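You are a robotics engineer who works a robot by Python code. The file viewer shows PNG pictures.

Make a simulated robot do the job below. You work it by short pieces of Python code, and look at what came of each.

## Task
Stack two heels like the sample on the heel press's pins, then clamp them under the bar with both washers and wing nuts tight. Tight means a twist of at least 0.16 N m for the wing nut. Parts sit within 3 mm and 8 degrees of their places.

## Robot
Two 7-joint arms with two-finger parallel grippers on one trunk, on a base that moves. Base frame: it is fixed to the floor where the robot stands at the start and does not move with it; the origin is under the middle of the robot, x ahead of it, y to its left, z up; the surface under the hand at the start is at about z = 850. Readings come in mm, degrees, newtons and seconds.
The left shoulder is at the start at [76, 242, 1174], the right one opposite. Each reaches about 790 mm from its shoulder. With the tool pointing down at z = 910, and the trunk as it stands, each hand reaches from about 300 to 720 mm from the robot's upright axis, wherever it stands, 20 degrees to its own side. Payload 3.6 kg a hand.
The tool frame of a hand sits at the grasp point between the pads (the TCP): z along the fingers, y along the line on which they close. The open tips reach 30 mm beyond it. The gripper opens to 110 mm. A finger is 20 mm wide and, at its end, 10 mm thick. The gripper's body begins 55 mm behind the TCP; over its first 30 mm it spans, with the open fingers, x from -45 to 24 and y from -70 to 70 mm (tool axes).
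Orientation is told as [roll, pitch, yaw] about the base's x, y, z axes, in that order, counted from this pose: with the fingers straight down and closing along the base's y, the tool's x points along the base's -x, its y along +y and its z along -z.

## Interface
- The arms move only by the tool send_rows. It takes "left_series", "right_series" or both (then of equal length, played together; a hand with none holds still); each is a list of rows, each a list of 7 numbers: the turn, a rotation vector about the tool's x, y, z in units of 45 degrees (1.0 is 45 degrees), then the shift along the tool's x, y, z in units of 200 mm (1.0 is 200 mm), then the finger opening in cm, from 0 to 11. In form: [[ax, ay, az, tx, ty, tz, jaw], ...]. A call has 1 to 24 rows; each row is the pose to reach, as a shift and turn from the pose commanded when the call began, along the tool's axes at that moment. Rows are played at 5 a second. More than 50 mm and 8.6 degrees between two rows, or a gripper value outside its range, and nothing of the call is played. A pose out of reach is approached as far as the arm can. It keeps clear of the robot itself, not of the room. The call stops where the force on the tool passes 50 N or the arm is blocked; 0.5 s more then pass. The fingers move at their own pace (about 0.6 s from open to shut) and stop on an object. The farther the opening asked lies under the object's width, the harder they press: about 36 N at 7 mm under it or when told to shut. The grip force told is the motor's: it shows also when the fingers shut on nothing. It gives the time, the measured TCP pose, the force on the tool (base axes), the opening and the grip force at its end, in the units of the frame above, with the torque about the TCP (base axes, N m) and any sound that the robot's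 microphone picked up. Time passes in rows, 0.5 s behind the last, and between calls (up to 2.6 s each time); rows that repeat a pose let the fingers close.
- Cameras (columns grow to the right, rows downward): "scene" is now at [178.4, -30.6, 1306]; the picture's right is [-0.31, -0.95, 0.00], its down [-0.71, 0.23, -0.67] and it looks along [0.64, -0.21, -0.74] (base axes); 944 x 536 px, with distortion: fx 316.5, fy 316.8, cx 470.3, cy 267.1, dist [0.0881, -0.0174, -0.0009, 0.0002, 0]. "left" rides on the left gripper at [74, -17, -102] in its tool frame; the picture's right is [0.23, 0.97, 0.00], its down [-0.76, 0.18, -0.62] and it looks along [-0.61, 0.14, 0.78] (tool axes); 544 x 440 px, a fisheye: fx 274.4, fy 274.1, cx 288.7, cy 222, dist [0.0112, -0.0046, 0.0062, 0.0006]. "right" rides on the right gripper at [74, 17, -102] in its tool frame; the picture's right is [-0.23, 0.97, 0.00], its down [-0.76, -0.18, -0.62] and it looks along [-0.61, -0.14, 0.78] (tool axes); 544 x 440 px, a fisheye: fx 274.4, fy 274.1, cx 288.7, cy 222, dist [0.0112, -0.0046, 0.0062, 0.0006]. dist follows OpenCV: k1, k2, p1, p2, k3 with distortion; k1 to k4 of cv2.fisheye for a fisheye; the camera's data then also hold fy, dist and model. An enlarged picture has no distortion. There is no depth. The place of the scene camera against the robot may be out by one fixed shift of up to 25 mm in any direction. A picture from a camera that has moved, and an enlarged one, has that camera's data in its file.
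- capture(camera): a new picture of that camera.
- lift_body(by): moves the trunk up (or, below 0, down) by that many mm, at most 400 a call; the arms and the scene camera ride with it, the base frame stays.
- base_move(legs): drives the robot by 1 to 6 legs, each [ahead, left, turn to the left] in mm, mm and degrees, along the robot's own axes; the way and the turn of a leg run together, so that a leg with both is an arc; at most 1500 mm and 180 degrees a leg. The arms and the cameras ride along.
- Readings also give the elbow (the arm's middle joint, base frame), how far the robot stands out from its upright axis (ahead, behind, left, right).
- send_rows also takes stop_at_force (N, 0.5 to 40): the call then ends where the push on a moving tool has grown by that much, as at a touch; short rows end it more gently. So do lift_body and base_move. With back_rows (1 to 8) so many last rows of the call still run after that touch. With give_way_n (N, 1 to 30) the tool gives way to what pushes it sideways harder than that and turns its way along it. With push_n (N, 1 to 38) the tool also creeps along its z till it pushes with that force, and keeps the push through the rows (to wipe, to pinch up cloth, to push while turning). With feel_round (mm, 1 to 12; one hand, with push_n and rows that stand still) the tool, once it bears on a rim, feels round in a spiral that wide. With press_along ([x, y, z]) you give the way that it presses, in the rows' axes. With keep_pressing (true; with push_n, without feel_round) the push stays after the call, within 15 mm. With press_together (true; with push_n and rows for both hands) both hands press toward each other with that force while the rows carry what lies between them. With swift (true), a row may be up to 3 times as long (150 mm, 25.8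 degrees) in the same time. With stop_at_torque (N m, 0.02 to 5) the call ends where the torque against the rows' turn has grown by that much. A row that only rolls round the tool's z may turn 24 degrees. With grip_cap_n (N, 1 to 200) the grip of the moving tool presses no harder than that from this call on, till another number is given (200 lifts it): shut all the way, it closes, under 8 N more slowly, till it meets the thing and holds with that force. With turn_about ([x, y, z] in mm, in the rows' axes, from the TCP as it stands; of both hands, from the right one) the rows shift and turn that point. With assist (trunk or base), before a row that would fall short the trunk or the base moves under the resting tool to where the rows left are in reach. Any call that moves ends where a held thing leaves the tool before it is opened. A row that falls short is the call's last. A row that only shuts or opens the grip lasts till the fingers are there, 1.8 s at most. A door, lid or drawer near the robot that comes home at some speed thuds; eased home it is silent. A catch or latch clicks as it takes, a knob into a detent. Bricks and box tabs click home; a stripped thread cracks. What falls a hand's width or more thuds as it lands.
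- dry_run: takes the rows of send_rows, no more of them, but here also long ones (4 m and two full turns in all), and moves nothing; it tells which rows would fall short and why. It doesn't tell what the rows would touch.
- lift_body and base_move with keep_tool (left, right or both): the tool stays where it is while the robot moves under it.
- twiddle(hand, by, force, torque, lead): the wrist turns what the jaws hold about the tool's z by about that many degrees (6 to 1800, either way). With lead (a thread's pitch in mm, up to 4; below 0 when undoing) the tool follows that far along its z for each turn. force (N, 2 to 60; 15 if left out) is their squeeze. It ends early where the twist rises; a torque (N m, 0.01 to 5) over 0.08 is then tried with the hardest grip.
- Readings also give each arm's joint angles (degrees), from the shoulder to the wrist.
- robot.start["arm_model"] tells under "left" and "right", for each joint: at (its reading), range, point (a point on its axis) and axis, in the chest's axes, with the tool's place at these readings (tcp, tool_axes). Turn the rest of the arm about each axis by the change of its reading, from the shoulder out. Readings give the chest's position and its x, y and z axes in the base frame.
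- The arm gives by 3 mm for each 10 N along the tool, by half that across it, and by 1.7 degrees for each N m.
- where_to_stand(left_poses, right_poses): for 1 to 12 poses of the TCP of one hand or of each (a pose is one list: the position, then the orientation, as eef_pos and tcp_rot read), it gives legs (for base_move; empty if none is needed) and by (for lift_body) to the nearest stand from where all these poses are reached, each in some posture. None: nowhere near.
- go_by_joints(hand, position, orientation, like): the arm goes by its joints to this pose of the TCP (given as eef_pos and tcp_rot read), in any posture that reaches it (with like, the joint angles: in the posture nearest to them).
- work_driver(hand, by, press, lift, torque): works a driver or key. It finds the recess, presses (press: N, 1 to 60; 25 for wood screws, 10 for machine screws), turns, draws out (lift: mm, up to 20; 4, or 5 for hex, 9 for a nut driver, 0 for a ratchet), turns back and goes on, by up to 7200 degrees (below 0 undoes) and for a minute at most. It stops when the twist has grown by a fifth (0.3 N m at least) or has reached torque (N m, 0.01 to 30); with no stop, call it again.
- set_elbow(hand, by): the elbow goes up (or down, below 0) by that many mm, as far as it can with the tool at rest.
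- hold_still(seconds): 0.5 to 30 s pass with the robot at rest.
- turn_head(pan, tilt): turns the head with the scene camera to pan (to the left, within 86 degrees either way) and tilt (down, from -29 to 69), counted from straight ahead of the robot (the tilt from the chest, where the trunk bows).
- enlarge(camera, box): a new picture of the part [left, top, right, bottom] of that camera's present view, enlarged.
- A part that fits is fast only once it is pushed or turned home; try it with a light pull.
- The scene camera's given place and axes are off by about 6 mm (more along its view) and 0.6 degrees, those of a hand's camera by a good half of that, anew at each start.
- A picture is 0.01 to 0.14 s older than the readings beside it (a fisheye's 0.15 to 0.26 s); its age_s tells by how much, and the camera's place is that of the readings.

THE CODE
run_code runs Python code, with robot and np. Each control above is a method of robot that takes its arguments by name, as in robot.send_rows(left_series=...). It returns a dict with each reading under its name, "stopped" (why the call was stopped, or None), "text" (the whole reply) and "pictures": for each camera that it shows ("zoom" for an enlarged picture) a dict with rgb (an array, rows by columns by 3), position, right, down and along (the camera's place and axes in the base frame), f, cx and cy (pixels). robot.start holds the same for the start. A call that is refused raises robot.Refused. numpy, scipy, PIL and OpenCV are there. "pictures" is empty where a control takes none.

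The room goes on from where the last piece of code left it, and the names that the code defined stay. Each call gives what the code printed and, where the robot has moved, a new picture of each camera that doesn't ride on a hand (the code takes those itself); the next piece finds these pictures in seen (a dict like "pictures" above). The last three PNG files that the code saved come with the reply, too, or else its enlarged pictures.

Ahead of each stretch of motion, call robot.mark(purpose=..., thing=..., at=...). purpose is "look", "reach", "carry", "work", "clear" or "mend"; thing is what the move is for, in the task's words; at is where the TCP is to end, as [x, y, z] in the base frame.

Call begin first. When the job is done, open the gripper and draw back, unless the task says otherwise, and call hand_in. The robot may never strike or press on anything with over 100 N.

Request:
begin()

```text
The code runs in /workdir/runs/start0.
time_s: 0.0
left_eef_pos: [478.6, 183.8, 1207.7]
left_tcp_rot: [0.0, 0.0, 0.1]
left_wrist_force: [0.5, -0.5, 0.4]
left_moment: [-0.01, -0.02, 0.01]
left_width: 110.0
left_grip_force: 0.1
left_joint angles: [137.0, 35.2, -102.8, 90.4, 163.9, -123.8, 97.6]
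left_elbow: [298.4, 396.0, 1337.6]
right_eef_pos: [398.8, -257.3, 1154.2]
right_tcp_rot: [0.0, 0.0, 0.0]
right_wrist_force: [0.1, -0.4, -1.0]
right_moment: [-0.02, 0.0, 0.01]
right_width: 110.3
right_grip_force: 0.0
right_joint angles: [126.5, 57.6, -89.5, 116.7, -113.5, 131.1, -165.5]
right_elbow: [242.9, -490.0, 1265.5]
trunk travel left (down, up): [-290.0, 473.0]
robot x, y, heading: [2.4, 1.7, 0.1]
stands out: [534.0, 282.0, 470.0, 554.0]
chest position: [57.3, -0.8, 1176.4]
chest axes: [[0.9876, 0.0, -0.1572], [0.0, 1.0, 0.0], [0.1572, 0.0, 0.9876]]
head pan, tilt: [-17.8, 47.8]
at 0 s; pictures: scene
```

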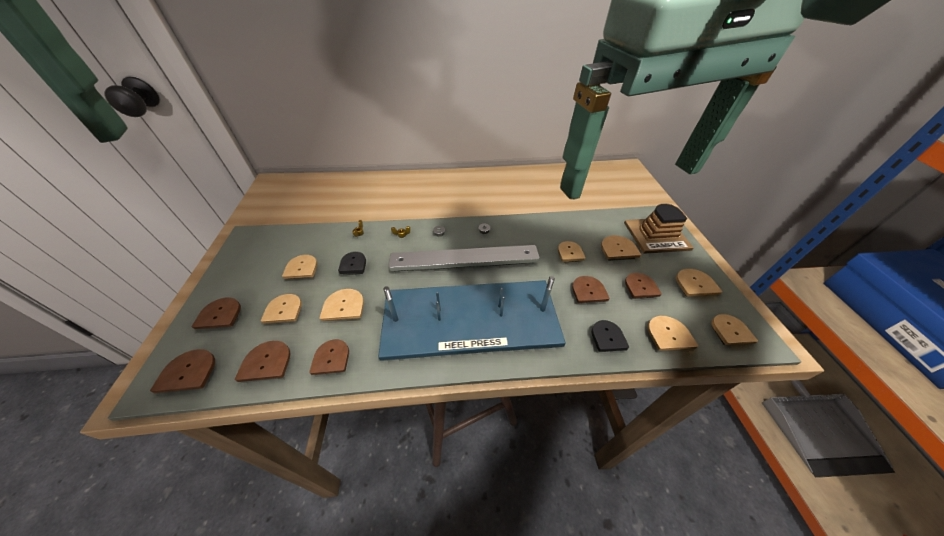

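```python
from PIL import Image
print(robot.start.keys())
s=robot.start['pictures']['scene']
print({k:v for k,v in s.items() if k!='rgb'})
r=robot.enlarge(camera='scene', box=[610,180,720,270])
z=r['pictures']['zoom']; print({k:v for k,v in z.items() if k!='rgb'}, z['rgb'].shape)
Image.fromarray(z['rgb']).save('sample.png'); Zs=z
r=robot.enlarge(camera='scene', box=[140,230,400,410]); Zl=r['pictures']['zoom']
Image.fromarray(Zl['rgb']).save('left.png')
r=robot.enlarge(camera='scene', box=[540,200,780,370]); Zr=r['pictures']['zoom']
Image.fromarray(Zr['rgb']).save('right.png')
```

```text
dict_keys(['stopped', 'text', 'time_s', 'left_eef_pos', 'left_tcp_rot', 'left_wrist_force', 'left_moment', 'left_width', 'left_grip_force', 'left_joint angles', 'left_elbow', 'right_eef_pos', 'right_tcp_rot', 'right_wrist_force', 'right_moment', 'right_width', 'right_grip_force', 'right_joint angles', 'right_elbow', 'trunk travel left (down, up)', 'robot x, y, heading', 'stands out', 'chest position', 'chest axes', 'head pan, tilt', 'pictures', 'arm_model'])
{'position': array([ 178.4,  -30.6, 1306. ]), 'right': array([-3.061e-01, -9.520e-01,  1.000e-04]), 'down': array([-0.7053,  0.2267, -0.6717]), 'along': array([ 0.6394, -0.2057, -0.7408]), 'f': 316.5, 'cx': 470.3, 'cy': 267.1, 'fy': 316.8, 'dist': array([ 0.0881, -0.0174, -0.0009,  0.0002,  0.    ]), 'model': 'radial', 'age_s': 0.036}
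{'position': array([ 178.4,  -30.6, 1306. ]), 'right': array([-3.061e-01, -9.520e-01,  1.000e-04]), 'down': array([-0.7053,  0.2267, -0.6717]), 'along': array([ 0.6394, -0.2057, -0.7408]), 'f': 1928.7, 'cx': -672.4, 'cy': 517.9, 'age_s': 0.036} (536, 944, 3)
at 0 s; pictures: sample.png, left.png, right.png
```

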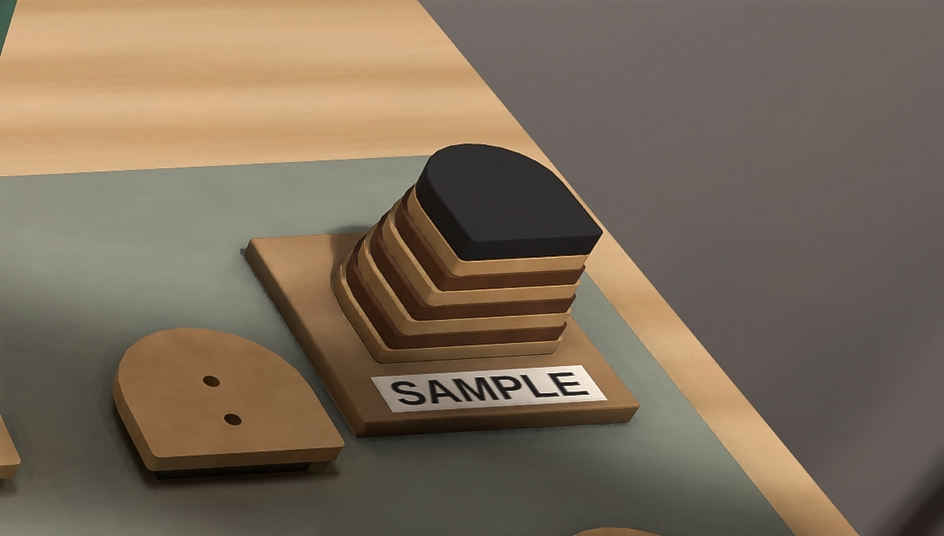

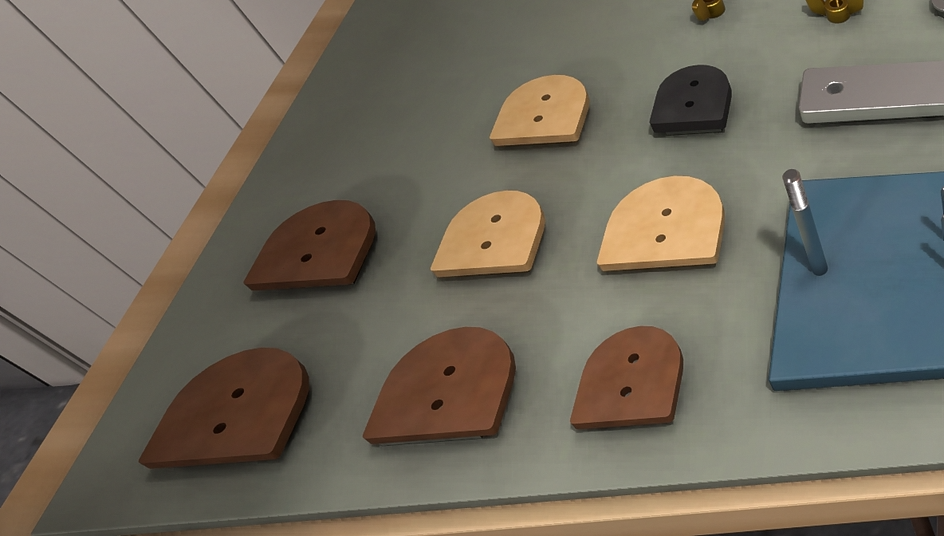

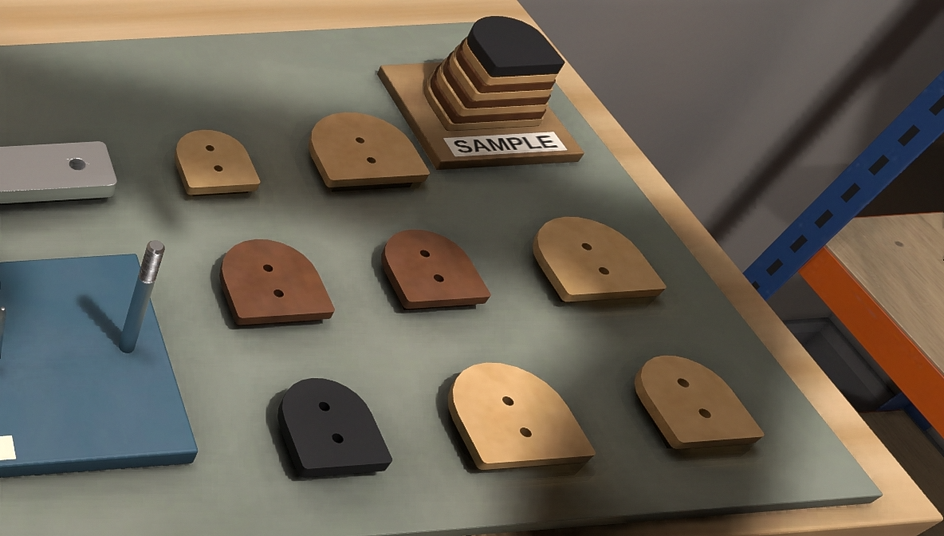

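```python
def zoom(box,name,cam='scene'):
    r=robot.enlarge(camera=cam, box=box); z=r['pictures']['zoom']
    Image.fromarray(z['rgb']).save(name); return z
Zp=zoom([370,260,575,370],'press.png')
Zh=zoom([345,205,500,255],'hw.png')
Zb=zoom([380,230,545,290],'bar.png')
print(robot.start['arm_model'])
```

```text
{'left': {'at': [136.98, 35.17, -102.77, 90.38, 163.86, -123.83, 97.56], 'range': [[-66.0, 170.0], [-23.0, 147.0], [-147.0, 147.0], [2.0, 144.0], [-164.0, 164.0], [-164.0, 164.0], [-172.0, 172.0]], 'point': [[19.3, 173.7, 0.2], [19.3, 241.8, 0.2], [71.5, 295.7, 56.2], [209.1, 398.2, 194.3], [275.3, 341.0, 235.4], [381.3, 184.2, 285.6], [390.0, 184.2, 231.3]], 'axis': [[0.0, -1.0, 0.0], [-0.7315, 0.0, 0.6818], [-0.5574, -0.576, -0.598], [0.6266, 0.1807, -0.7581], [-0.541, 0.801, -0.2563], [-0.9268, 0.113, 0.3581], [-0.1582, 0.0002, 0.9874]], 'slides': [False, False, False, False, False, False, False], 'tcp': [411.3, 184.1, 98.0], 'tool_axes': [[-0.9874, -0.0011, -0.1582], [-0.0011, 1.0, -0.0004], [0.1582, -0.0002, -0.9874]]}, 'right': {'at': [126.48, 57.6, -89.55, 116.75, -113.45, 131.12, -165.51], 'range': [[-66.0, 170.0], [-23.0, 147.0], [-147.0, 147.0], [2.0, 144.0], [-164.0, 164.0], [-164.0, 164.0], [-172.0, 172.0]], 'point': [[19.3, -173.6, 0.2], [19.3, -241.7, 0.2], [59.6, -320.7, 30.0], [173.4, -489.4, 114.5], [231.0, -425.3, 158.1], [310.9, -257.2, 219.0], [319.6, -257.2, 164.7]], 'axis': [[0.0, -1.0, 0.0], [0.595, 0.0, -0.8037], [0.4307, -0.8443, 0.3189], [-0.6003, -0.0042, 0.7997], [0.408, 0.8585, 0.3107], [-0.1355, 0.8382, -0.5282], [0.1572, -0.0002, -0.9876]], 'slides': [False, False, False, False, False, False, False], 'tcp': [340.8, -257.2, 31.4], 'tool_axes': [[-0.9876, -0.0003, -0.1572], [-0.0002, 1.0, -0.0003], [0.1572, -0.0002, -0.9876]]}}
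at 0 s; pictures: press.png, hw.png, bar.png
```

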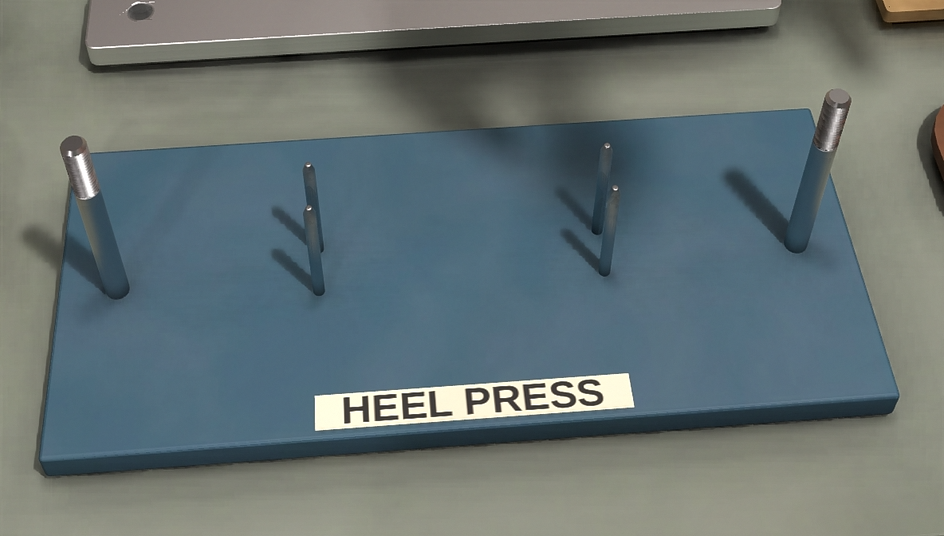

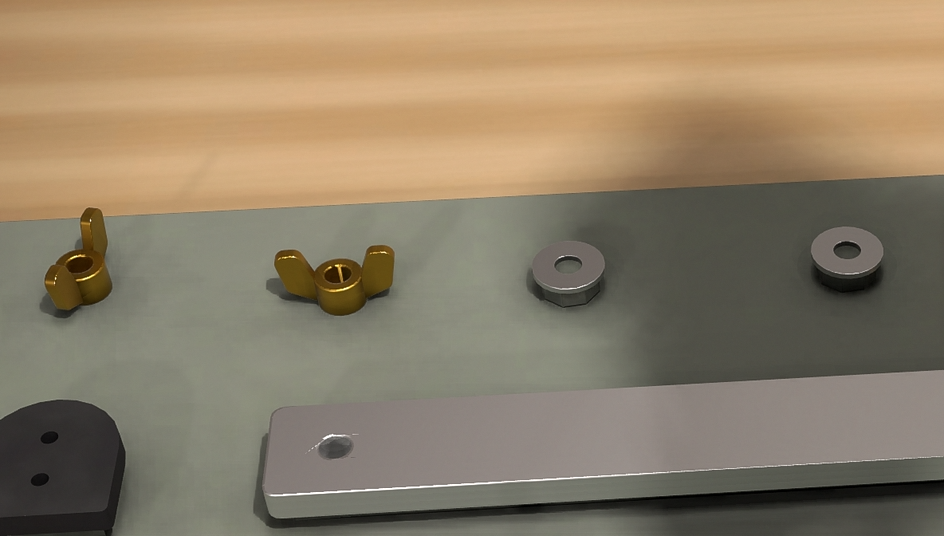

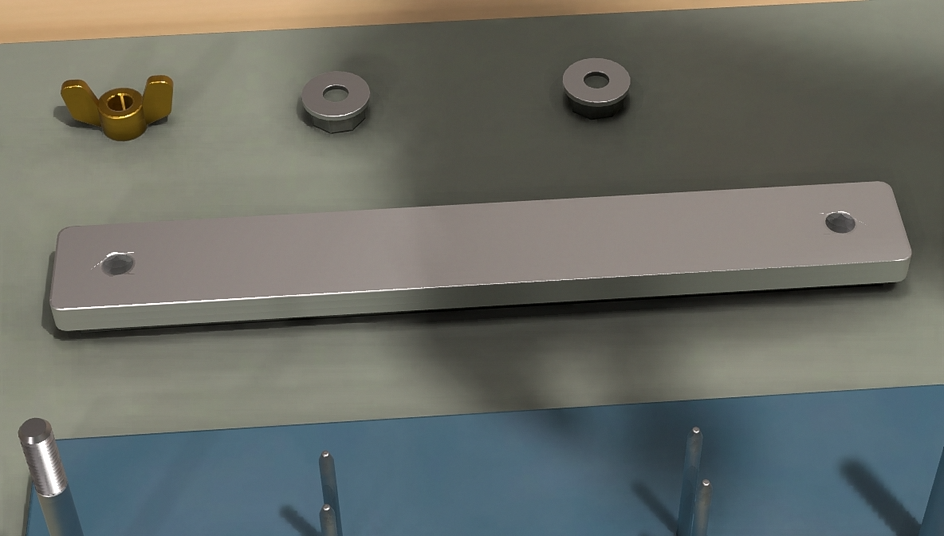

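```python
def cap(cam,name=None):
    r=robot.capture(camera=cam); p=r['pictures'][cam]
    if name: Image.fromarray(p['rgb']).save(name)
    return p
L0=cap('left','L0.png'); R0=cap('right','R0.png')
for p in (L0,R0): print({k:v for k,v in p.items() if k!='rgb'})
```

```text
{'position': array([ 404.8,  165.9, 1310.6]), 'right': array([-2.282e-01,  9.736e-01, -5.000e-04]), 'down': array([0.7608, 0.1787, 0.624 ]), 'along': array([ 0.6077,  0.142 , -0.7814]), 'f': 274.4, 'cx': 288.7, 'cy': 222.0, 'fy': 274.1, 'dist': array([ 0.0112, -0.0046,  0.0062,  0.0006]), 'model': 'fisheye', 'age_s': 0.211}
{'position': array([ 325.8, -240. , 1256.9]), 'right': array([2.276e-01, 9.738e-01, 3.000e-04]), 'down': array([ 0.7625, -0.1784,  0.6219]), 'along': array([ 0.6056, -0.1412, -0.7831]), 'f': 274.4, 'cx': 288.7, 'cy': 222.0, 'fy': 274.1, 'dist': array([ 0.0112, -0.0046,  0.0062,  0.0006]), 'model': 'fisheye', 'age_s': 0.179}
at 0 s; pictures: L0.png, R0.png
```

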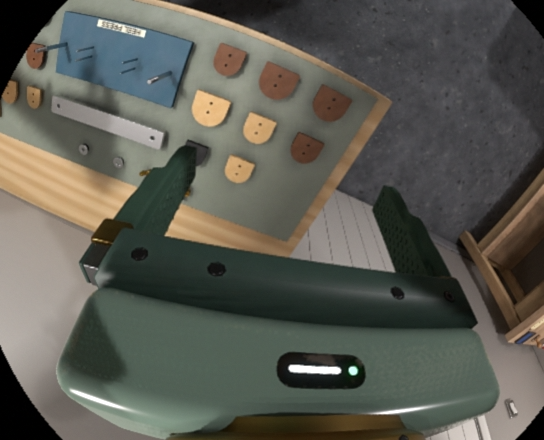

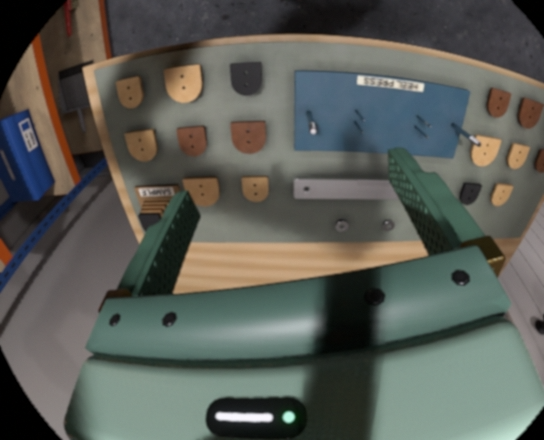

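```python
import cv2
from scipy.spatial.transform import Rotation as Rot
from scipy.optimize import least_squares
def camR(p):
    M=np.array([p['right'],p['down'],p['along']],float).T
    U,S,Vt=np.linalg.svd(M); return U@Vt
def Kof(p): return np.array([[p['f'],0,p['cx']],[0,p.get('fy',p['f']),p['cy']],[0,0,1.]])
def rays(p,uv):
    uv=np.array(uv,float).reshape(-1,1,2); K=Kof(p)
    m=p.get('model')
    if m=='fisheye': n=cv2.fisheye.undistortPoints(uv,K,np.array(p['dist'],float)).reshape(-1,2)
    elif m=='radial': n=cv2.undistortPointsIter(uv,K,np.array(p['dist'],float),None,None,(3,100,1e-9)).reshape(-1,2)
    else: n=(uv.reshape(-1,2)-[K[0,2],K[1,2]])/[K[0,0],K[1,1]]
    d=np.c_[n,np.ones(len(n))]@camR(p).T
    return d/np.linalg.norm(d,axis=1)[:,None]
def proj(p,X):
    X=np.array(X,float).reshape(-1,3); c=(X-p['position'])@camR(p); K=Kof(p); m=p.get('model')
    if m=='fisheye': return cv2.fisheye.projectPoints(c.reshape(-1,1,3),np.zeros(3),np.zeros(3),K,np.array(p['dist'],float))[0].reshape(-1,2)
    if m=='radial': return cv2.projectPoints(c,np.zeros(3),np.zeros(3),K,np.array(p['dist'],float))[0].reshape(-1,2)
    return c[:,:2]/c[:,2:]*[K[0,0],K[1,1]]+[K[0,2],K[1,2]]
def onz(p,uv,z):
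    d=rays(p,uv); t=(z-p['position'][2])/d[:,2]; return p['position']+d*t[:,None]
def tri(obs):
    A=np.zeros((3,3)); b=np.zeros(3)
    for p,uv in obs:
        d=rays(p,uv)[0]; M=np.eye(3)-np.outer(d,d); A+=M; b+=M@p['position']
    X=np.linalg.solve(A,b)
    e=[np.linalg.norm(np.cross(X-p['position'],rays(p,uv)[0])) for p,uv in obs]
    return X,np.round(e,2)
np.set_printoptions(precision=2,suppress=True,linewidth=150)
ZR1=zoom([100,50,290,220],'a.png','right')
ZR2=zoom([280,55,480,240],'b.png','right')
ZL1=zoom([175,35,365,195],'c.png','left')
for z in (ZR1,ZR2,ZL1): print({k:v for k,v in z.items() if k!='rgb'}, z['rgb'].shape)
```

```text
{'position': array([ 325.8, -240. , 1256.9]), 'right': array([0.23, 0.97, 0.  ]), 'down': array([ 0.76, -0.18,  0.62]), 'along': array([ 0.61, -0.14, -0.78]), 'f': 555.9, 'cx': 540.7, 'cy': 520.7, 'age_s': 0.179} (544, 544, 3)
{'position': array([ 325.8, -240. , 1256.9]), 'right': array([0.23, 0.97, 0.  ]), 'down': array([ 0.76, -0.18,  0.62]), 'along': array([ 0.61, -0.14, -0.78]), 'f': 534.3, 'cx': 19.2, 'cy': 480.2, 'age_s': 0.179} (544, 544, 3)
{'position': array([ 404.8,  165.9, 1310.6]), 'right': array([-0.23,  0.97, -0.  ]), 'down': array([0.76, 0.18, 0.62]), 'along': array([ 0.61,  0.14, -0.78]), 'f': 628.0, 'cx': 330.6, 'cy': 575.3, 'age_s': 0.211} (544, 544, 3)
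at 0 s; pictures: a.png, b.png, c.png
```

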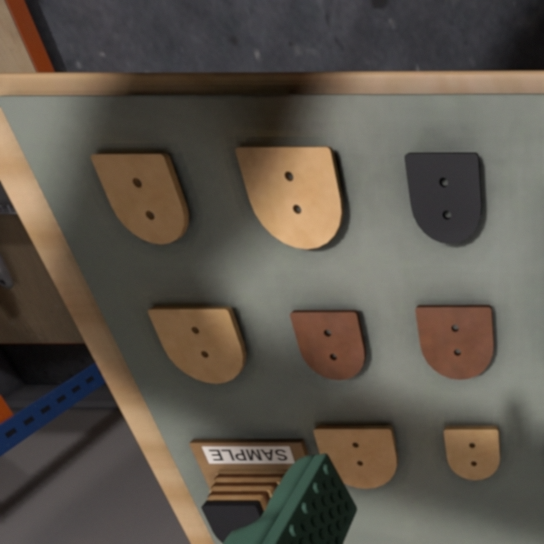

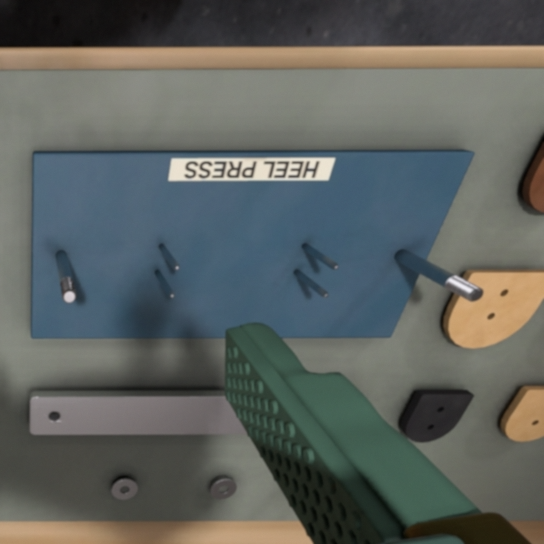

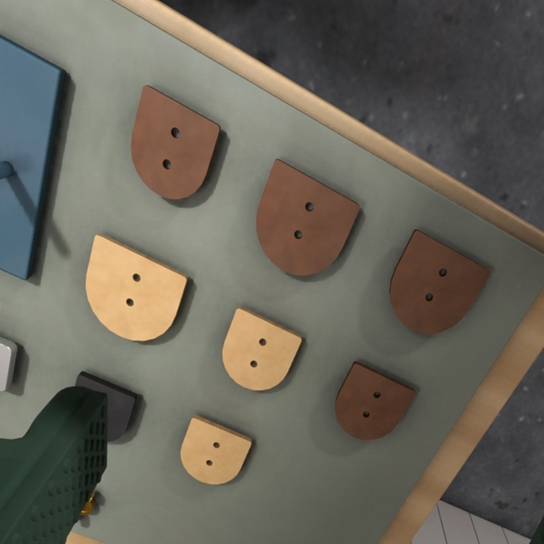

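```python
S0=robot.start['pictures']['scene']
print('A2 holes', tri([(Zl,(437,404)),(ZL1,(309,207))]), tri([(Zl,(449,371)),(ZL1,(298,234))]))
print('B3 holes', tri([(Zl,(660,238)),(ZL1,(136,277))]), tri([(Zl,(666,212)),(ZL1,(129,302))]))
print('B3 3', tri([(Zl,(660,238)),(ZL1,(136,277)),(ZR2,(503,292))]), tri([(ZL1,(136,277)),(ZR2,(503,292))]))
print('F2', tri([(Zr,(526,432)),(ZR1,(289,176))]), tri([(Zr,(508,401)),(ZR1,(297,209))]))
print('E1', tri([(Zr,(278,293)),(ZR1,(455,328))]), tri([(Zr,(267,268)),(ZR1,(457,352))]))
print('pins', tri([(Zp,(309,207)),(ZR2,(336,267))]), tri([(Zp,(308,165)),(ZR2,(325,294))]), tri([(Zp,(615,186)),(ZR2,(177,268))]), tri([(Zp,(607,145)),(ZR2,(171,296))]))
print('pinbase', tri([(Zp,(319,291)),(ZR2,(307,246))]), tri([(Zp,(605,272)),(ZR2,(163,246))]))
print('studs', tri([(Zp,(73,144)),(ZR2,(476,294))]), tri([(Zp,(838,97)),(ZR2,(69,297))]))
```

```text
A2 holes (array([462.19, 173.31, 881.44]), array([8.41, 8.41])) (array([477.86, 169.48, 882.23]), array([8.02, 8.02]))
B3 holes (array([527.71,  72.15, 879.06]), array([5.45, 5.45])) (array([544.12,  68.25, 879.44]), array([5.24, 5.24]))
B3 3 (array([532.59,  71.08, 871.68]), array([7.22, 4.77, 2.96])) (array([533.21,  66.86, 874.2 ]), array([0.04, 0.04]))
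F2 (array([ 331.44, -404.55,  858.01]), array([5.66, 5.66])) (array([ 348.92, -408.39,  858.23]), array([5.58, 5.58]))
E1 (array([ 442.33, -332.46,  863.99]), array([4.44, 4.44])) (array([ 459.46, -336.42,  864.09]), array([4.15, 4.15]))
pins (array([471.15, -69.98, 908.62]), array([2.07, 2.07])) (array([488.28, -74.12, 908.03]), array([1.59, 1.59])) (array([ 447.08, -168.73,  911.39]), array([3., 3.])) (array([ 464.59, -173.07,  910.54]), array([2.78, 2.78]))
pinbase (array([470.45, -68.89, 860.9 ]), array([3.29, 3.29])) (array([ 446.29, -167.78,  862.71]), array([4.01, 4.01]))
studs (array([494.31,  -1.73, 939.63]), array([1.09, 1.09])) (array([ 436.76, -238.47,  944.55]), array([3.83, 3.83]))
at 0 s; pictures: none, as the robot has not moved
```

```python
pieces={'A1':(184,371),'A2':(264,360),'A3':(330,357),'B1':(217,313),'B2':(281,309),'B3':(342,305),'C2':(300,267),'C3':(352,263),
'D1':(571,252),'D2':(620,247),'E1':(590,289),'E2':(642,286),'E3':(698,283),'F1':(608,335),'F2':(671,333),'F3':(733,329)}
def zq(cam,c,h):
    r=robot.enlarge(camera=cam, box=[int(c[0]-h),int(c[1]-h),int(c[0]+h),int(c[1]+h)]); return r['pictures']['zoom']
ZS={k:zq('scene',v,44) for k,v in pieces.items()}
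def sheet(ims,cols,name,sz=None):
    if sz: ims=[cv2.resize(i,sz,interpolation=cv2.INTER_AREA) for i in ims]
    h,w=ims[0].shape[:2]; rows=(len(ims)+cols-1)//cols
    M=np.zeros((rows*h,cols*w,3),np.uint8)
    for i,im in enumerate(ims): M[i//cols*h:(i//cols+1)*h,i%cols*w:(i%cols+1)*w]=im
    Image.fromarray(M).save(name)
print([ (z['rgb'].shape,z['f']) for z in ZS.values()][:3])
sheet([z['rgb'][:,204:740] for z in ZS.values()],4,'a.png',(300,300))
approx={k:onz(S0,v,860)[0] for k,v in pieces.items()}
print(approx)
```

```text
[((536, 944, 3), 2014.8), ((536, 944, 3), 1980.6), ((536, 944, 3), 1962.9)]
{'A1': array([498.83, 287.6 , 860.  ]), 'A2': array([481.2 , 188.25, 860.  ]), 'A3': array([455.42,  99.46, 860.  ]), 'B1': array([593.01, 265.61, 860.  ]), 'B2': array([570.  , 172.68, 860.  ]), 'B3': array([547.34,  78.99, 860.  ]), 'C2': array([660.32, 147.08, 860.  ]), 'C3': array([642.13,  56.62, 860.  ]), 'D1': array([ 540.77, -355.49,  860.  ]), 'D2': array([ 523.62, -452.76,  860.  ]), 'E1': array([ 448.71, -340.01,  860.  ]), 'E2': array([ 427.65, -429.02,  860.  ]), 'E3': array([ 405.03, -523.02,  860.  ]), 'F1': array([ 360.51, -315.95,  860.  ]), 'F2': array([ 335.92, -409.3 ,  860.  ]), 'F3': array([ 315.39, -502.05,  860.  ])}
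at 0 s; pictures: a.png
```

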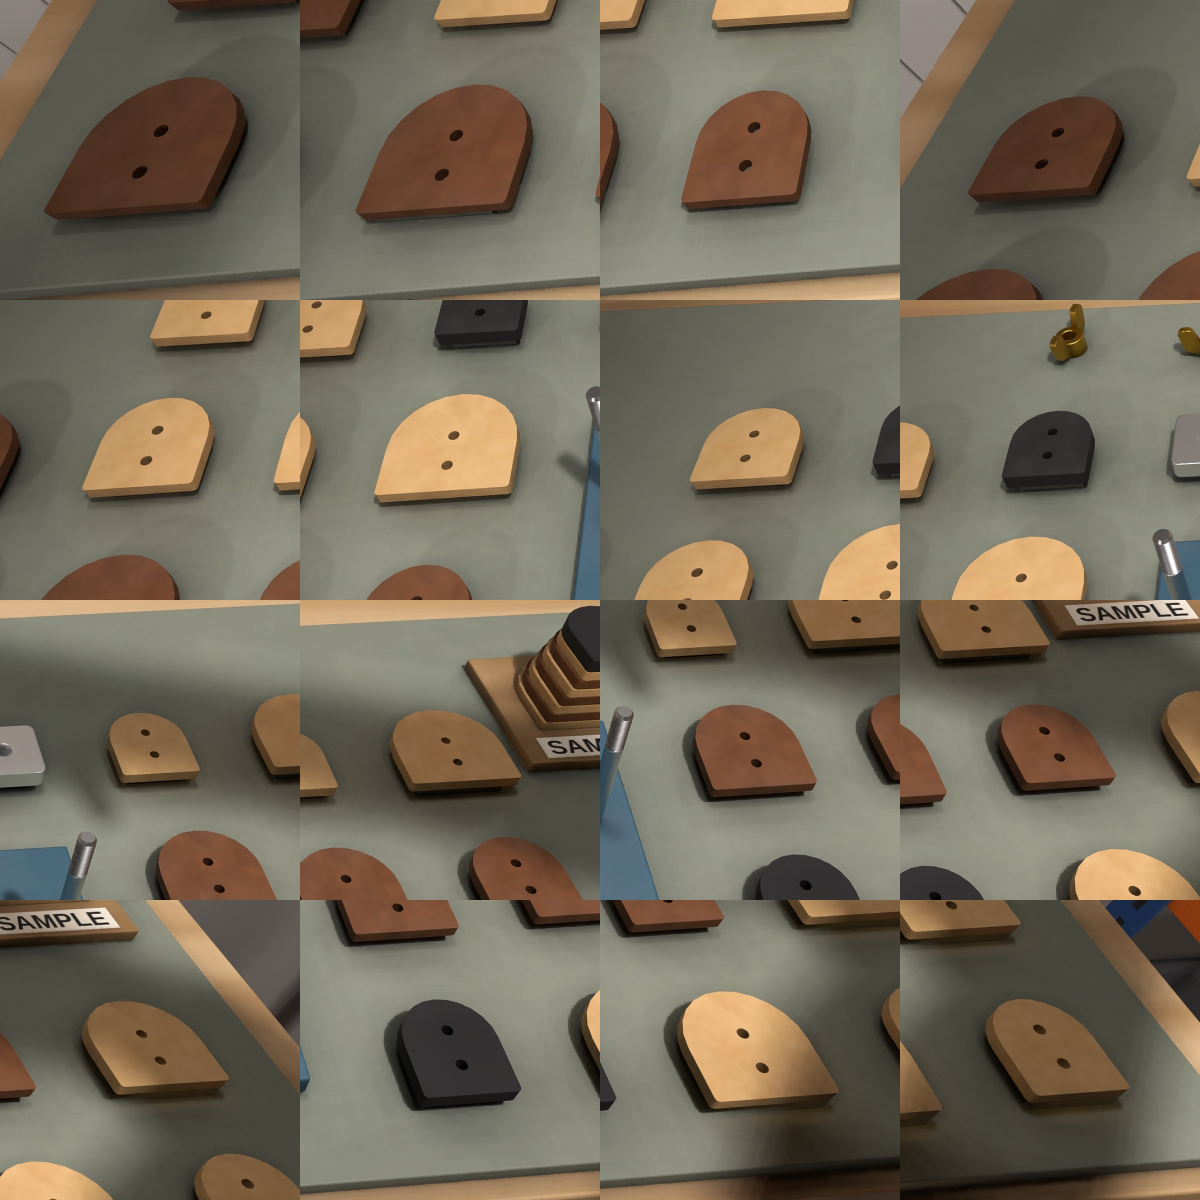

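```python
TY=np.radians(-13.7)
def axes(yaw): return np.array([np.cos(yaw),np.sin(yaw),0]),np.array([-np.sin(yaw),np.cos(yaw),0])
def rect(p,c,yaw=TY,half=45,res=0.15):
    # top view; image up = +u (away), image left = +v
    U,V=axes(yaw); n=int(round(2*half/res))+1
    g=np.linspace(half,-half,n); uu,vv=np.meshgrid(g,g,indexing='ij')
    X=np.array(c,float)+uu[...,None]*U+vv[...,None]*V
    uv=proj(p,X.reshape(-1,3)).reshape(n,n,2).astype(np.float32)
    im=cv2.remap(p['rgb'],uv[...,0],uv[...,1],cv2.INTER_CUBIC)
    def back(col,row): return np.array(c,float)+(half-row*2*half/(n-1))*U+(half-col*2*half/(n-1))*V
    return im,back
ZHL={};ZHR={}
for k in pieces:
    c=approx[k]+[-6,-5,0]
    for P,cam,D in ((L0,'left',ZHL),(R0,'right',ZHR)):
        uv=proj(P,c)[0]
        if 30<uv[0]<514 and 30<uv[1]<410:
            D[k]=zq(cam,uv,36 if min(uv[0],uv[1],544-uv[0])>36 else 29)
sheet([rect(ZS[k],approx[k])[0] for k in pieces],4,'a.png',(300,300))
print(list(ZHL),list(ZHR))
sheet([rect(z,approx[k])[0] for k,z in ZHL.items()],4,'b.png',(300,300))
sheet([rect(z,approx[k])[0] for k,z in ZHR.items()],4,'c.png',(300,300))
```

```text
['A1', 'A2', 'A3', 'B1', 'B2', 'B3', 'C2', 'C3', 'D1', 'E1'] ['A3', 'B3', 'C2', 'C3', 'D1', 'D2', 'E1', 'E2', 'E3', 'F1', 'F2', 'F3']
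at 0 s; pictures: a.png, b.png, c.png
```

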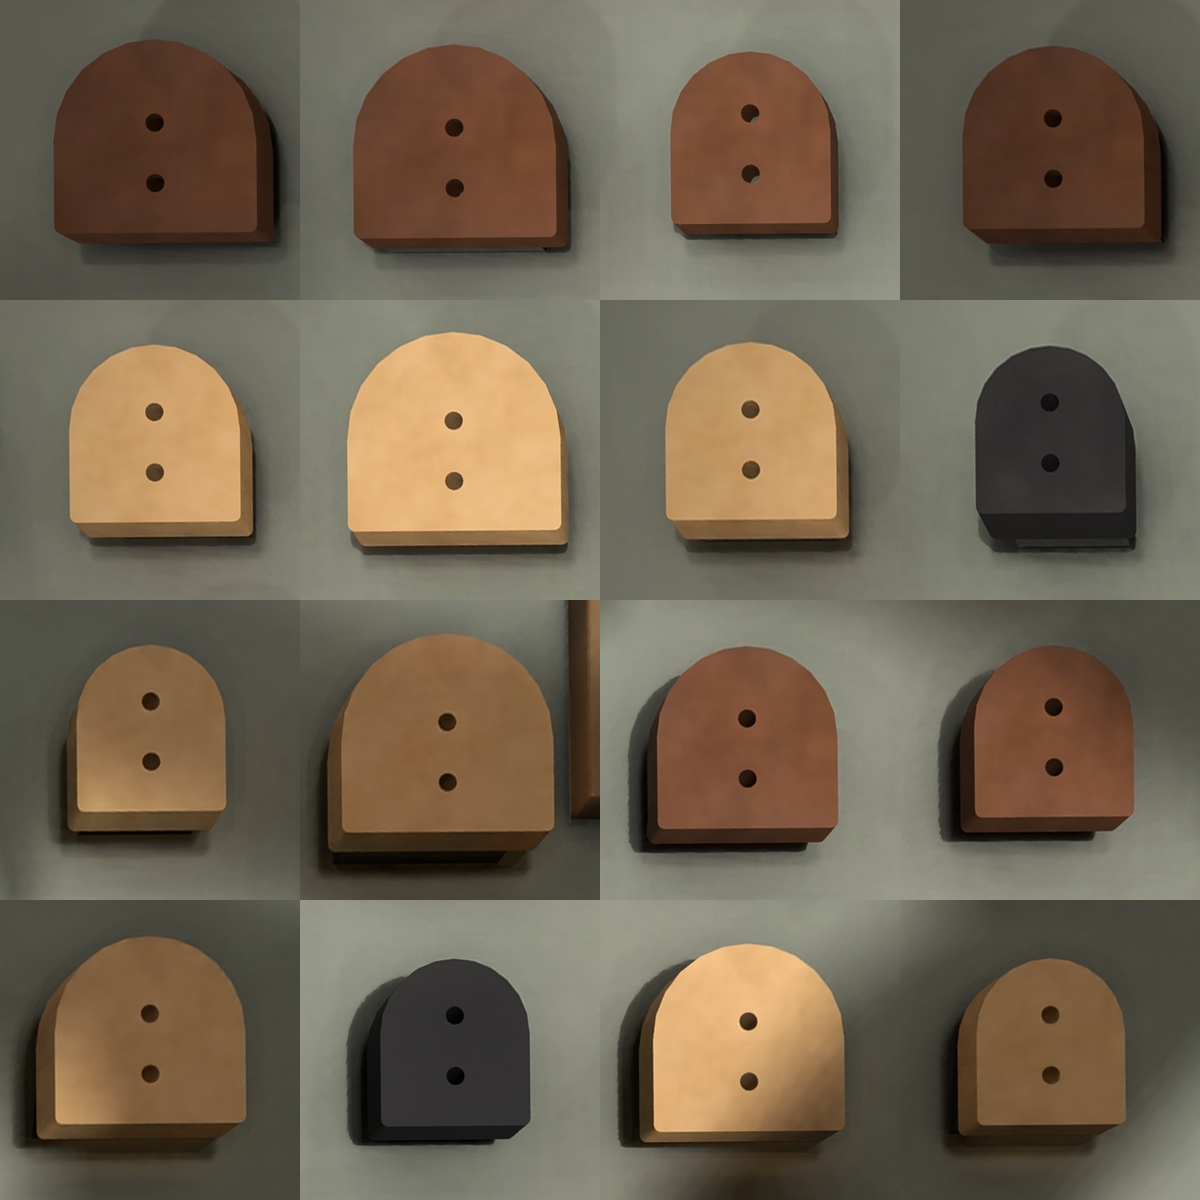

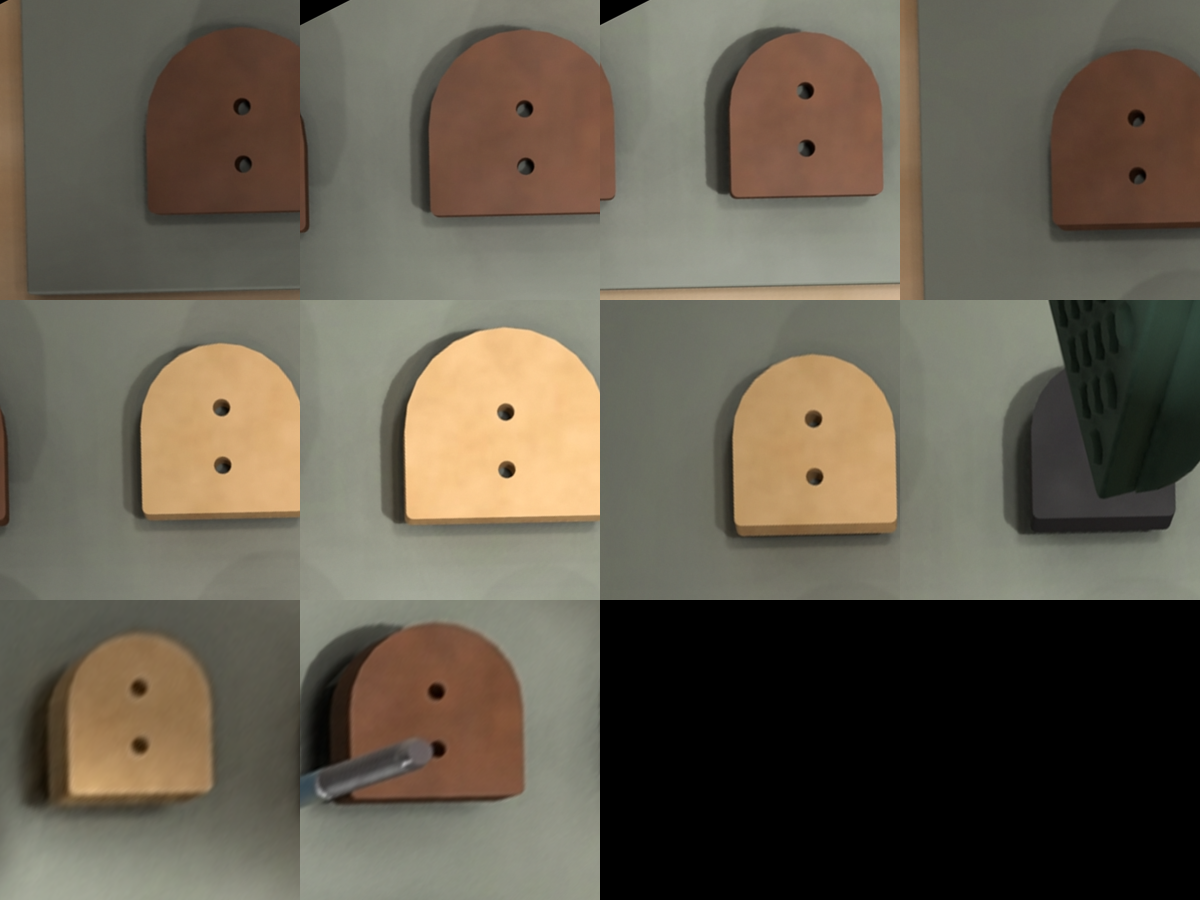

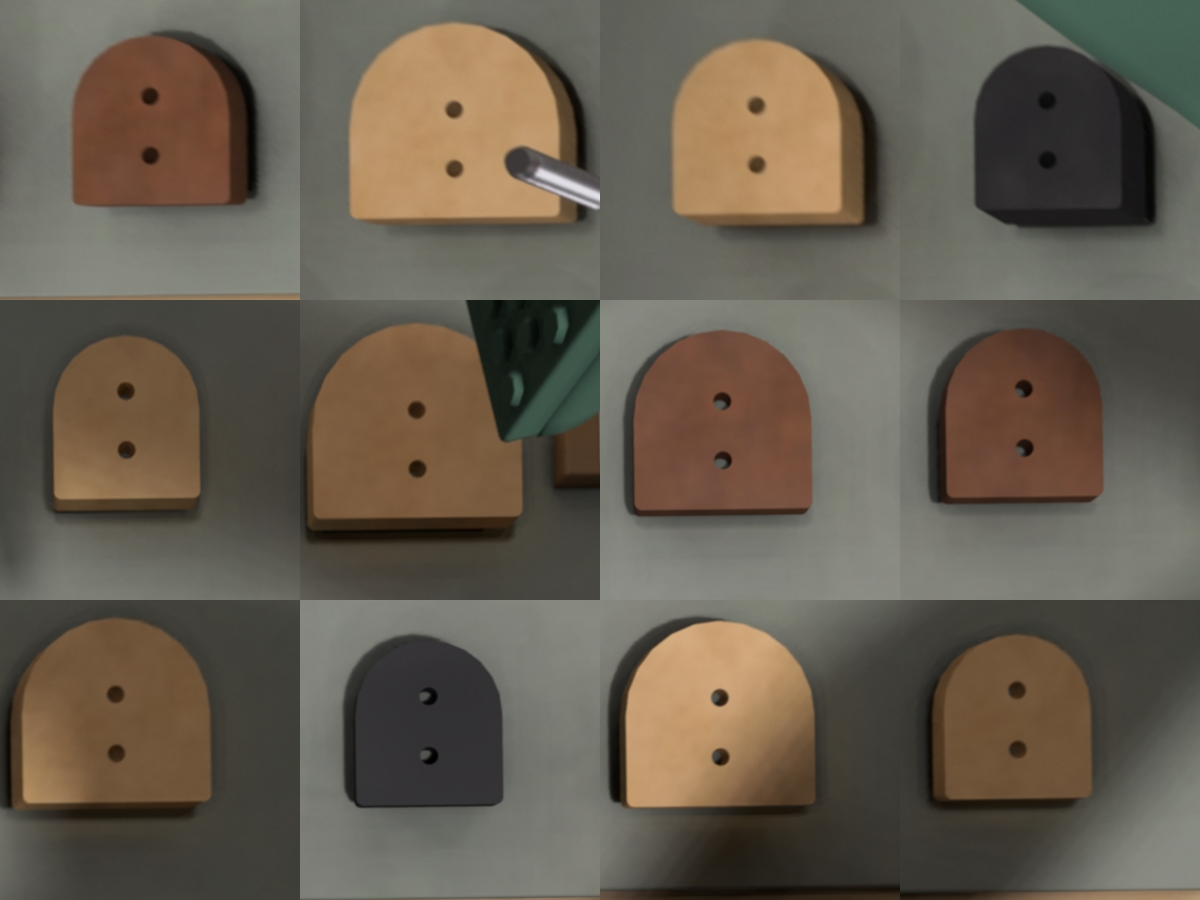

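```python
from scipy.ndimage import map_coordinates, gaussian_filter
def fitcirc(im,c0,r0,dr,n=72,iters=3,sig=1.0,amask=None):
    f=np.stack([gaussian_filter(im[...,i].astype(float),sig) for i in range(3)],-1)
    c=np.array(c0,float); r=r0
    for it in range(iters):
        a=np.linspace(0,2*np.pi,n,endpoint=False)
        if amask is not None: a=a[amask(a)]
        rr=np.arange(r-dr,r+dr+1e-6,0.25)
        xs=c[0]+np.cos(a)[:,None]*rr; ys=c[1]+np.sin(a)[:,None]*rr
        v=np.stack([map_coordinates(f[...,i],[ys,xs],order=1,mode='nearest') for i in range(3)],-1)
        g=np.linalg.norm(np.gradient(v,axis=1),axis=2)
        j=g.argmax(1); P=np.c_[xs[np.arange(len(a)),j],ys[np.arange(len(a)),j]]
        s=least_squares(lambda q:np.hypot(P[:,0]-q[0],P[:,1]-q[1])-q[2],[c[0],c[1],r],loss='cauchy',f_scale=0.6)
        c=s.x[:2]; r=s.x[2]; dr=max(dr*0.6,2.5)
    return c,r,np.median(np.abs(s.fun))
def findholes(p,c,yaw=TY,search=30,res=0.15,sp=18.):
    im,back=rect(p,c,yaw,half=search+15,res=res)
    g=im.astype(np.float32).max(2); g=np.log(g+8)
    R=2.6/res; n=int(R*1.8); yy,xx=np.mgrid[-n:n+1,-n:n+1]; d=np.hypot(xx,yy)
    t=np.where(d<R,0.,1.).astype(np.float32)
    m=cv2.matchTemplate(g,t,cv2.TM_CCOEFF_NORMED)
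    m=np.pad(m,n); md=cv2.dilate(m,np.ones((11,7),np.uint8))
    k=int(round(sp/res)); sc=np.minimum(m[:-k],md[k:])
    H=im.shape[0]; yy,xx=np.mgrid[:H-k,:H]; sc[np.hypot(xx-H/2,yy+k/2-H/2)*res>search]=-1
    y,x=np.unravel_index(sc.argmax(),sc.shape)
    w=m[y+k-6:y+k+7,x-4:x+5]; dy,dx=np.unravel_index(w.argmax(),w.shape)
    out=[]
    for c0 in ((x,y),(x-4+dx,y+k-6+dy)):
        cc,r,e=fitcirc(im,c0,R,5,sig=1.5)
        out.append((back(*cc),r*res,e*res))
    return out,sc.max()   # far, near
OBS=[]  # (cam, pic, landmark, raydir_nominal)
def addobs(cam,p,name,X=None,uv=None,view=None,sig=None):
    d=(X-p['position']) if X is not None else rays(p,uv)[0]
    d=d/np.linalg.norm(d); Rm=camR(p)
    OBS.append(dict(cam=cam,pos=np.array(p['position'],float),R=Rm,name=name,dc=Rm.T@d,view=view or cam+'0',sig=sig))
for cam,D in (('scene',ZS),('left',ZHL),('right',ZHR)):
    for k,z in D.items():
        if (cam,k) in (('left','C3'),('left','E1')): continue
        h,sc=findholes(z,approx[k]+[0,0,0],search=32)
        print(cam,k,round(float(sc),2),[ (np.round(a[:2],1),round(b,2),round(c,2)) for a,b,c in h], round(np.linalg.norm(h[0][0]-h[1][0]),2))
        if sc>0.6:
            addobs(cam,z,k+'f',h[0][0]); addobs(cam,z,k+'n',h[1][0])
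```

```text
scene A1 0.96 [(array([506.5, 284.3]), np.float64(2.72), np.float64(0.04)), (array([488.8, 288.4]), np.float64(2.71), np.float64(0.03))] 18.15
scene A2 0.97 [(array([487.4, 185.4]), np.float64(2.71), np.float64(0.03)), (array([469.8, 189.6]), np.float64(2.71), np.float64(0.04))] 18.13
scene A3 0.94 [(array([466.1,  96.8]), np.float64(2.72), np.float64(0.03)), (array([448.4, 101. ]), np.float64(2.71), np.float64(0.03))] 18.15
scene B1 0.96 [(array([602. , 262.5]), np.float64(2.7), np.float64(0.03)), (array([584.4, 266.7]), np.float64(2.71), np.float64(0.03))] 18.15
scene B2 0.96 [(array([580.8, 168.7]), np.float64(2.71), np.float64(0.01)), (array([563.1, 172.8]), np.float64(2.72), np.float64(0.02))] 18.14
scene B3 0.97 [(array([555.6,  75.9]), np.float64(2.7), np.float64(0.03)), (array([538.,  80.]), np.float64(2.71), np.float64(0.03))] 18.12
scene C2 0.96 [(array([672.1, 144.1]), np.float64(2.7), np.float64(0.01)), (array([654.4, 148.2]), np.float64(2.71), np.float64(0.0))] 18.13
scene C3 0.95 [(array([656. ,  53.3]), np.float64(2.72), np.float64(0.03)), (array([638.3,  57.4]), np.float64(2.72), np.float64(0.03))] 18.19
scene D1 0.97 [(array([ 554.9, -359.1]), np.float64(2.68), np.float64(0.04)), (array([ 537.3, -355.1]), np.float64(2.68), np.float64(0.03))] 18.09
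scene D2 0.96 [(array([ 531.9, -453.9]), np.float64(2.67), np.float64(0.03)), (array([ 514.4, -449.8]), np.float64(2.67), np.float64(0.04))] 18.06
scene E1 0.96 [(array([ 458.1, -341.4]), np.float64(2.69), np.float64(0.01)), (array([ 440.5, -337.3]), np.float64(2.68), np.float64(0.03))] 18.08
scene E2 0.96 [(array([ 439.9, -433.1]), np.float64(2.68), np.float64(0.01)), (array([ 422.3, -429. ]), np.float64(2.68), np.float64(0.03))] 18.09
scene E3 0.96 [(array([ 415.6, -525.6]), np.float64(2.69), np.float64(0.04)), (array([ 398. , -521.5]), np.float64(2.7), np.float64(0.0))] 18.09
scene F1 0.94 [(array([ 370.2, -319.8]), np.float64(2.69), np.float64(0.0)), (array([ 352.5, -315.7]), np.float64(2.7), np.float64(0.01))] 18.17
scene F2 0.96 [(array([ 344.4, -410.9]), np.float64(2.69), np.float64(0.01)), (array([ 326.8, -406.8]), np.float64(2.69), np.float64(0.03))] 18.08
scene F3 0.96 [(array([ 325.6, -504.7]), np.float64(2.7), np.float64(0.0)), (array([ 308. , -500.6]), np.float64(2.68), np.float64(0.0))] 18.08
left A1 0.87 [(array([504.9, 257.7]), np.float64(2.56), np.float64(0.04)), (array([488.1, 261.4]), np.float64(2.57), np.float64(0.03))] 17.27
left A2 0.8 [(array([487.9, 163.6]), np.float64(2.56), np.float64(0.04)), (array([471. , 167.3]), np.float64(2.58), np.float64(0.03))] 17.25
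left A3 0.83 [(array([468.8,  79.1]), np.float64(2.55), np.float64(0.04)), (array([451.9,  82.9]), np.float64(2.56), np.float64(0.04))] 17.28
left B1 0.87 [(array([596.1, 238.2]), np.float64(2.55), np.float64(0.03)), (array([579.2, 241.9]), np.float64(2.56), np.float64(0.04))] 17.31
left B2 0.89 [(array([577.3, 148.8]), np.float64(2.56), np.float64(0.03)), (array([560.3, 152.5]), np.float64(2.56), np.float64(0.01))] 17.35
left B3 0.9 [(array([554.5,  60. ]), np.float64(2.55), np.float64(0.02)), (array([537.6,  63.8]), np.float64(2.55), np.float64(0.02))] 17.3
left C2 0.9 [(array([664.9, 126.4]), np.float64(2.56), np.float64(0.03)), (array([647.9, 130.1]), np.float64(2.56), np.float64(0.04))] 17.38
left D1 0.89 [(array([ 559.6, -356.7]), np.float64(2.33), np.float64(0.04)), (array([ 542.7, -352.9]), np.float64(2.4), np.float64(0.08))] 17.35
right A3 0.93 [(array([471.1,  95.6]), np.float64(2.5), np.float64(0.04)), (array([453.7,  99.7]), np.float64(2.51), np.float64(0.04))] 17.81
right B3 0.94 [(array([558.8,  74.9]), np.float64(2.5), np.float64(0.04)), (array([541.5,  79. ]), np.float64(2.52), np.float64(0.04))] 17.78
right C2 0.92 [(array([672.8, 142. ]), np.float64(2.47), np.float64(0.05)), (array([655.5, 146.1]), np.float64(2.48), np.float64(0.05))] 17.74
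right C3 0.94 [(array([656.8,  54. ]), np.float64(2.53), np.float64(0.04)), (array([639.4,  58.1]), np.float64(2.54), np.float64(0.03))] 17.83
right D1 0.94 [(array([ 559.7, -352.7]), np.float64(2.57), np.float64(0.03)), (array([ 542.4, -348.7]), np.float64(2.59), np.float64(0.02))] 17.71
right D2 0.94 [(array([ 537.7, -445.9]), np.float64(2.54), np.float64(0.04)), (array([ 520.4, -441.9]), np.float64(2.55), np.float64(0.03))] 17.72
right E1 0.84 [(array([ 464.9, -335.4]), np.float64(2.62), np.float64(0.03)), (array([ 447.6, -331.4]), np.float64(2.64), np.float64(0.03))] 17.78
right E2 0.88 [(array([ 447.4, -425.7]), np.float64(2.61), np.float64(0.03)), (array([ 430. , -421.7]), np.float64(2.59), np.float64(0.04))] 17.77
right E3 0.94 [(array([ 423.7, -517. ]), np.float64(2.51), np.float64(0.03)), (array([ 406.4, -513. ]), np.float64(2.55), np.float64(0.04))] 17.76
right F1 0.6 [(array([ 377.7, -313.5]), np.float64(2.61), np.float64(0.04)), (array([ 360.3, -309.5]), np.float64(2.62), np.float64(0.03))] 17.84
right F2 0.92 [(array([ 353.3, -404.2]), np.float64(2.55), np.float64(0.04)), (array([ 336. , -400.2]), np.float64(2.56), np.float64(0.04))] 17.81
right F3 0.94 [(array([ 335.1, -496.7]), np.float64(2.56), np.float64(0.04)), (array([ 317.8, -492.8]), np.float64(2.56), np.float64(0.04))] 17.8
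at 0 s; pictures: none, as the robot has not moved
```

```python
CAMS=['scene','left','right']
def leather(k): return k not in ('C3','F1')
def BA(extra=None,verbose=True,viewsig=(0.3,0.03)):
    names=sorted({o['name'] for o in OBS})
    pk=[k for k in pieces]
    other=[n for n in names if n[:-1] not in pk]
    views=sorted({o['view'] for o in OBS})
    def unpack(x):
        i=0; cam={c:x[i+6*j:i+6*j+6] for j,c in enumerate(CAMS)}; i+=18
        zl,zb,sp,yaw=x[i:i+4]; i+=4
        L={}
        for k in pk:
            c=np.array([x[i],x[i+1],zl if leather(k) else zb]); U,V=axes(yaw+x[i+2]); i+=3
            L[k+'f']=c+U*sp/2; L[k+'n']=c-U*sp/2; L[k]=c
        for n in other: L[n]=x[i:i+3]; i+=3
        vw={}
        for v in views: vw[v]=x[i:i+6]; i+=6
        return cam,(zl,zb,sp,yaw),L,vw
    x0=[0]*18+[860,862,18,TY]
    for k in pk: x0+=[*approx[k][:2],0]
    for n in other: x0+=list(INIT[n])
    x0+=[0]*(6*len(views))
    def res(x,split=False):
        cam,g,L,vw=unpack(x); r=[]
        dR={(o['cam'],o['view']):None for o in OBS}
        for (c,v) in dR: dR[(c,v)]=Rot.from_rotvec(np.radians(cam[c][3:]+vw[v][3:])).as_matrix()
        for o in OBS:
            e=cam[o['cam']]+vw[o['view']]; pos=o['pos']+o['R']@e[:3]; d=o['R']@dR[(o['cam'],o['view'])]@o['dc']
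            w=L[o['name']]-pos; rr=w-d*(w@d)
            r.append(rr/(o['sig'] or 0.15))
        if split: return r
        r=list(np.concatenate(r))
        r+=list(cam['scene']/[15,15,18,.6,.6,.6])
        for c in CAMS[1:]: r+=list(cam[c]/[3,3,6,.35,.35,.35])
        for v in views: r+=list(vw[v]/([viewsig[0]]*3+[viewsig[1]]*3))
        r+=list(x[22:22+48][2::3]/0.01)
        if extra: r+=list(extra(cam,g,L))
        return np.array(r)
    s=least_squares(res,x0,x_scale='jac')
    cam,g,L,vw=unpack(s.x)
    if verbose:
        C=np.linalg.inv(s.jac.T@s.jac); sd=np.sqrt(np.diag(C))
        for j,c in enumerate(CAMS): print(c,cam[c],'+-',sd[6*j:6*j+6])
        print('zl,zb,sp,yaw',np.array([*g[:3],np.degrees(g[3])]),sd[18:21])
        rs=res(s.x,True)
        for v in views:
            e=[np.linalg.norm(a)*(o['sig'] or .15) for a,o in zip(rs,OBS) if o['view']==v]; print(v,len(e),'rms',round(np.sqrt(np.mean(np.square(e))),3),'max',round(max(e),2),vw[v])
        print('piece yaws',np.degrees(s.x[22:70][2::3]))
    return cam,g,L,vw
INIT={}
CAL,G,LM,VW=BA()
```

```text
scene [ 3.35 -4.56 23.46  0.11 -0.13 -0.38] +- [2.41 2.56 3.99 0.07 0.16 0.16]
left [-0.47  2.09 -6.25  0.03 -0.07  0.26] +- [2.87 2.44 4.18 0.15 0.16 0.18]
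right [ 0.3  -2.41  3.41 -0.23  0.07 -0.23] +- [2.96 2.3  4.2  0.09 0.15 0.17]
zl,zb,sp,yaw [873.7  875.7   17.01 -12.76] [6.05 6.04 0.18]
left0 16 rms 0.034 max 0.06 [-0.    0.02 -0.02  0.   -0.    0.  ]
right0 24 rms 0.038 max 0.06 [ 0.   -0.02  0.01 -0.    0.   -0.  ]
scene0 32 rms 0.042 max 0.07 [ 0.   -0.    0.01  0.   -0.   -0.  ]
piece yaws [ 0.04  0.   -0.01  0.03  0.03 -0.02  0.02 -0.   -0.02 -0.   -0.04 -0.04 -0.01 -0.    0.    0.02]
at 0 s; pictures: none, as the robot has not moved
```

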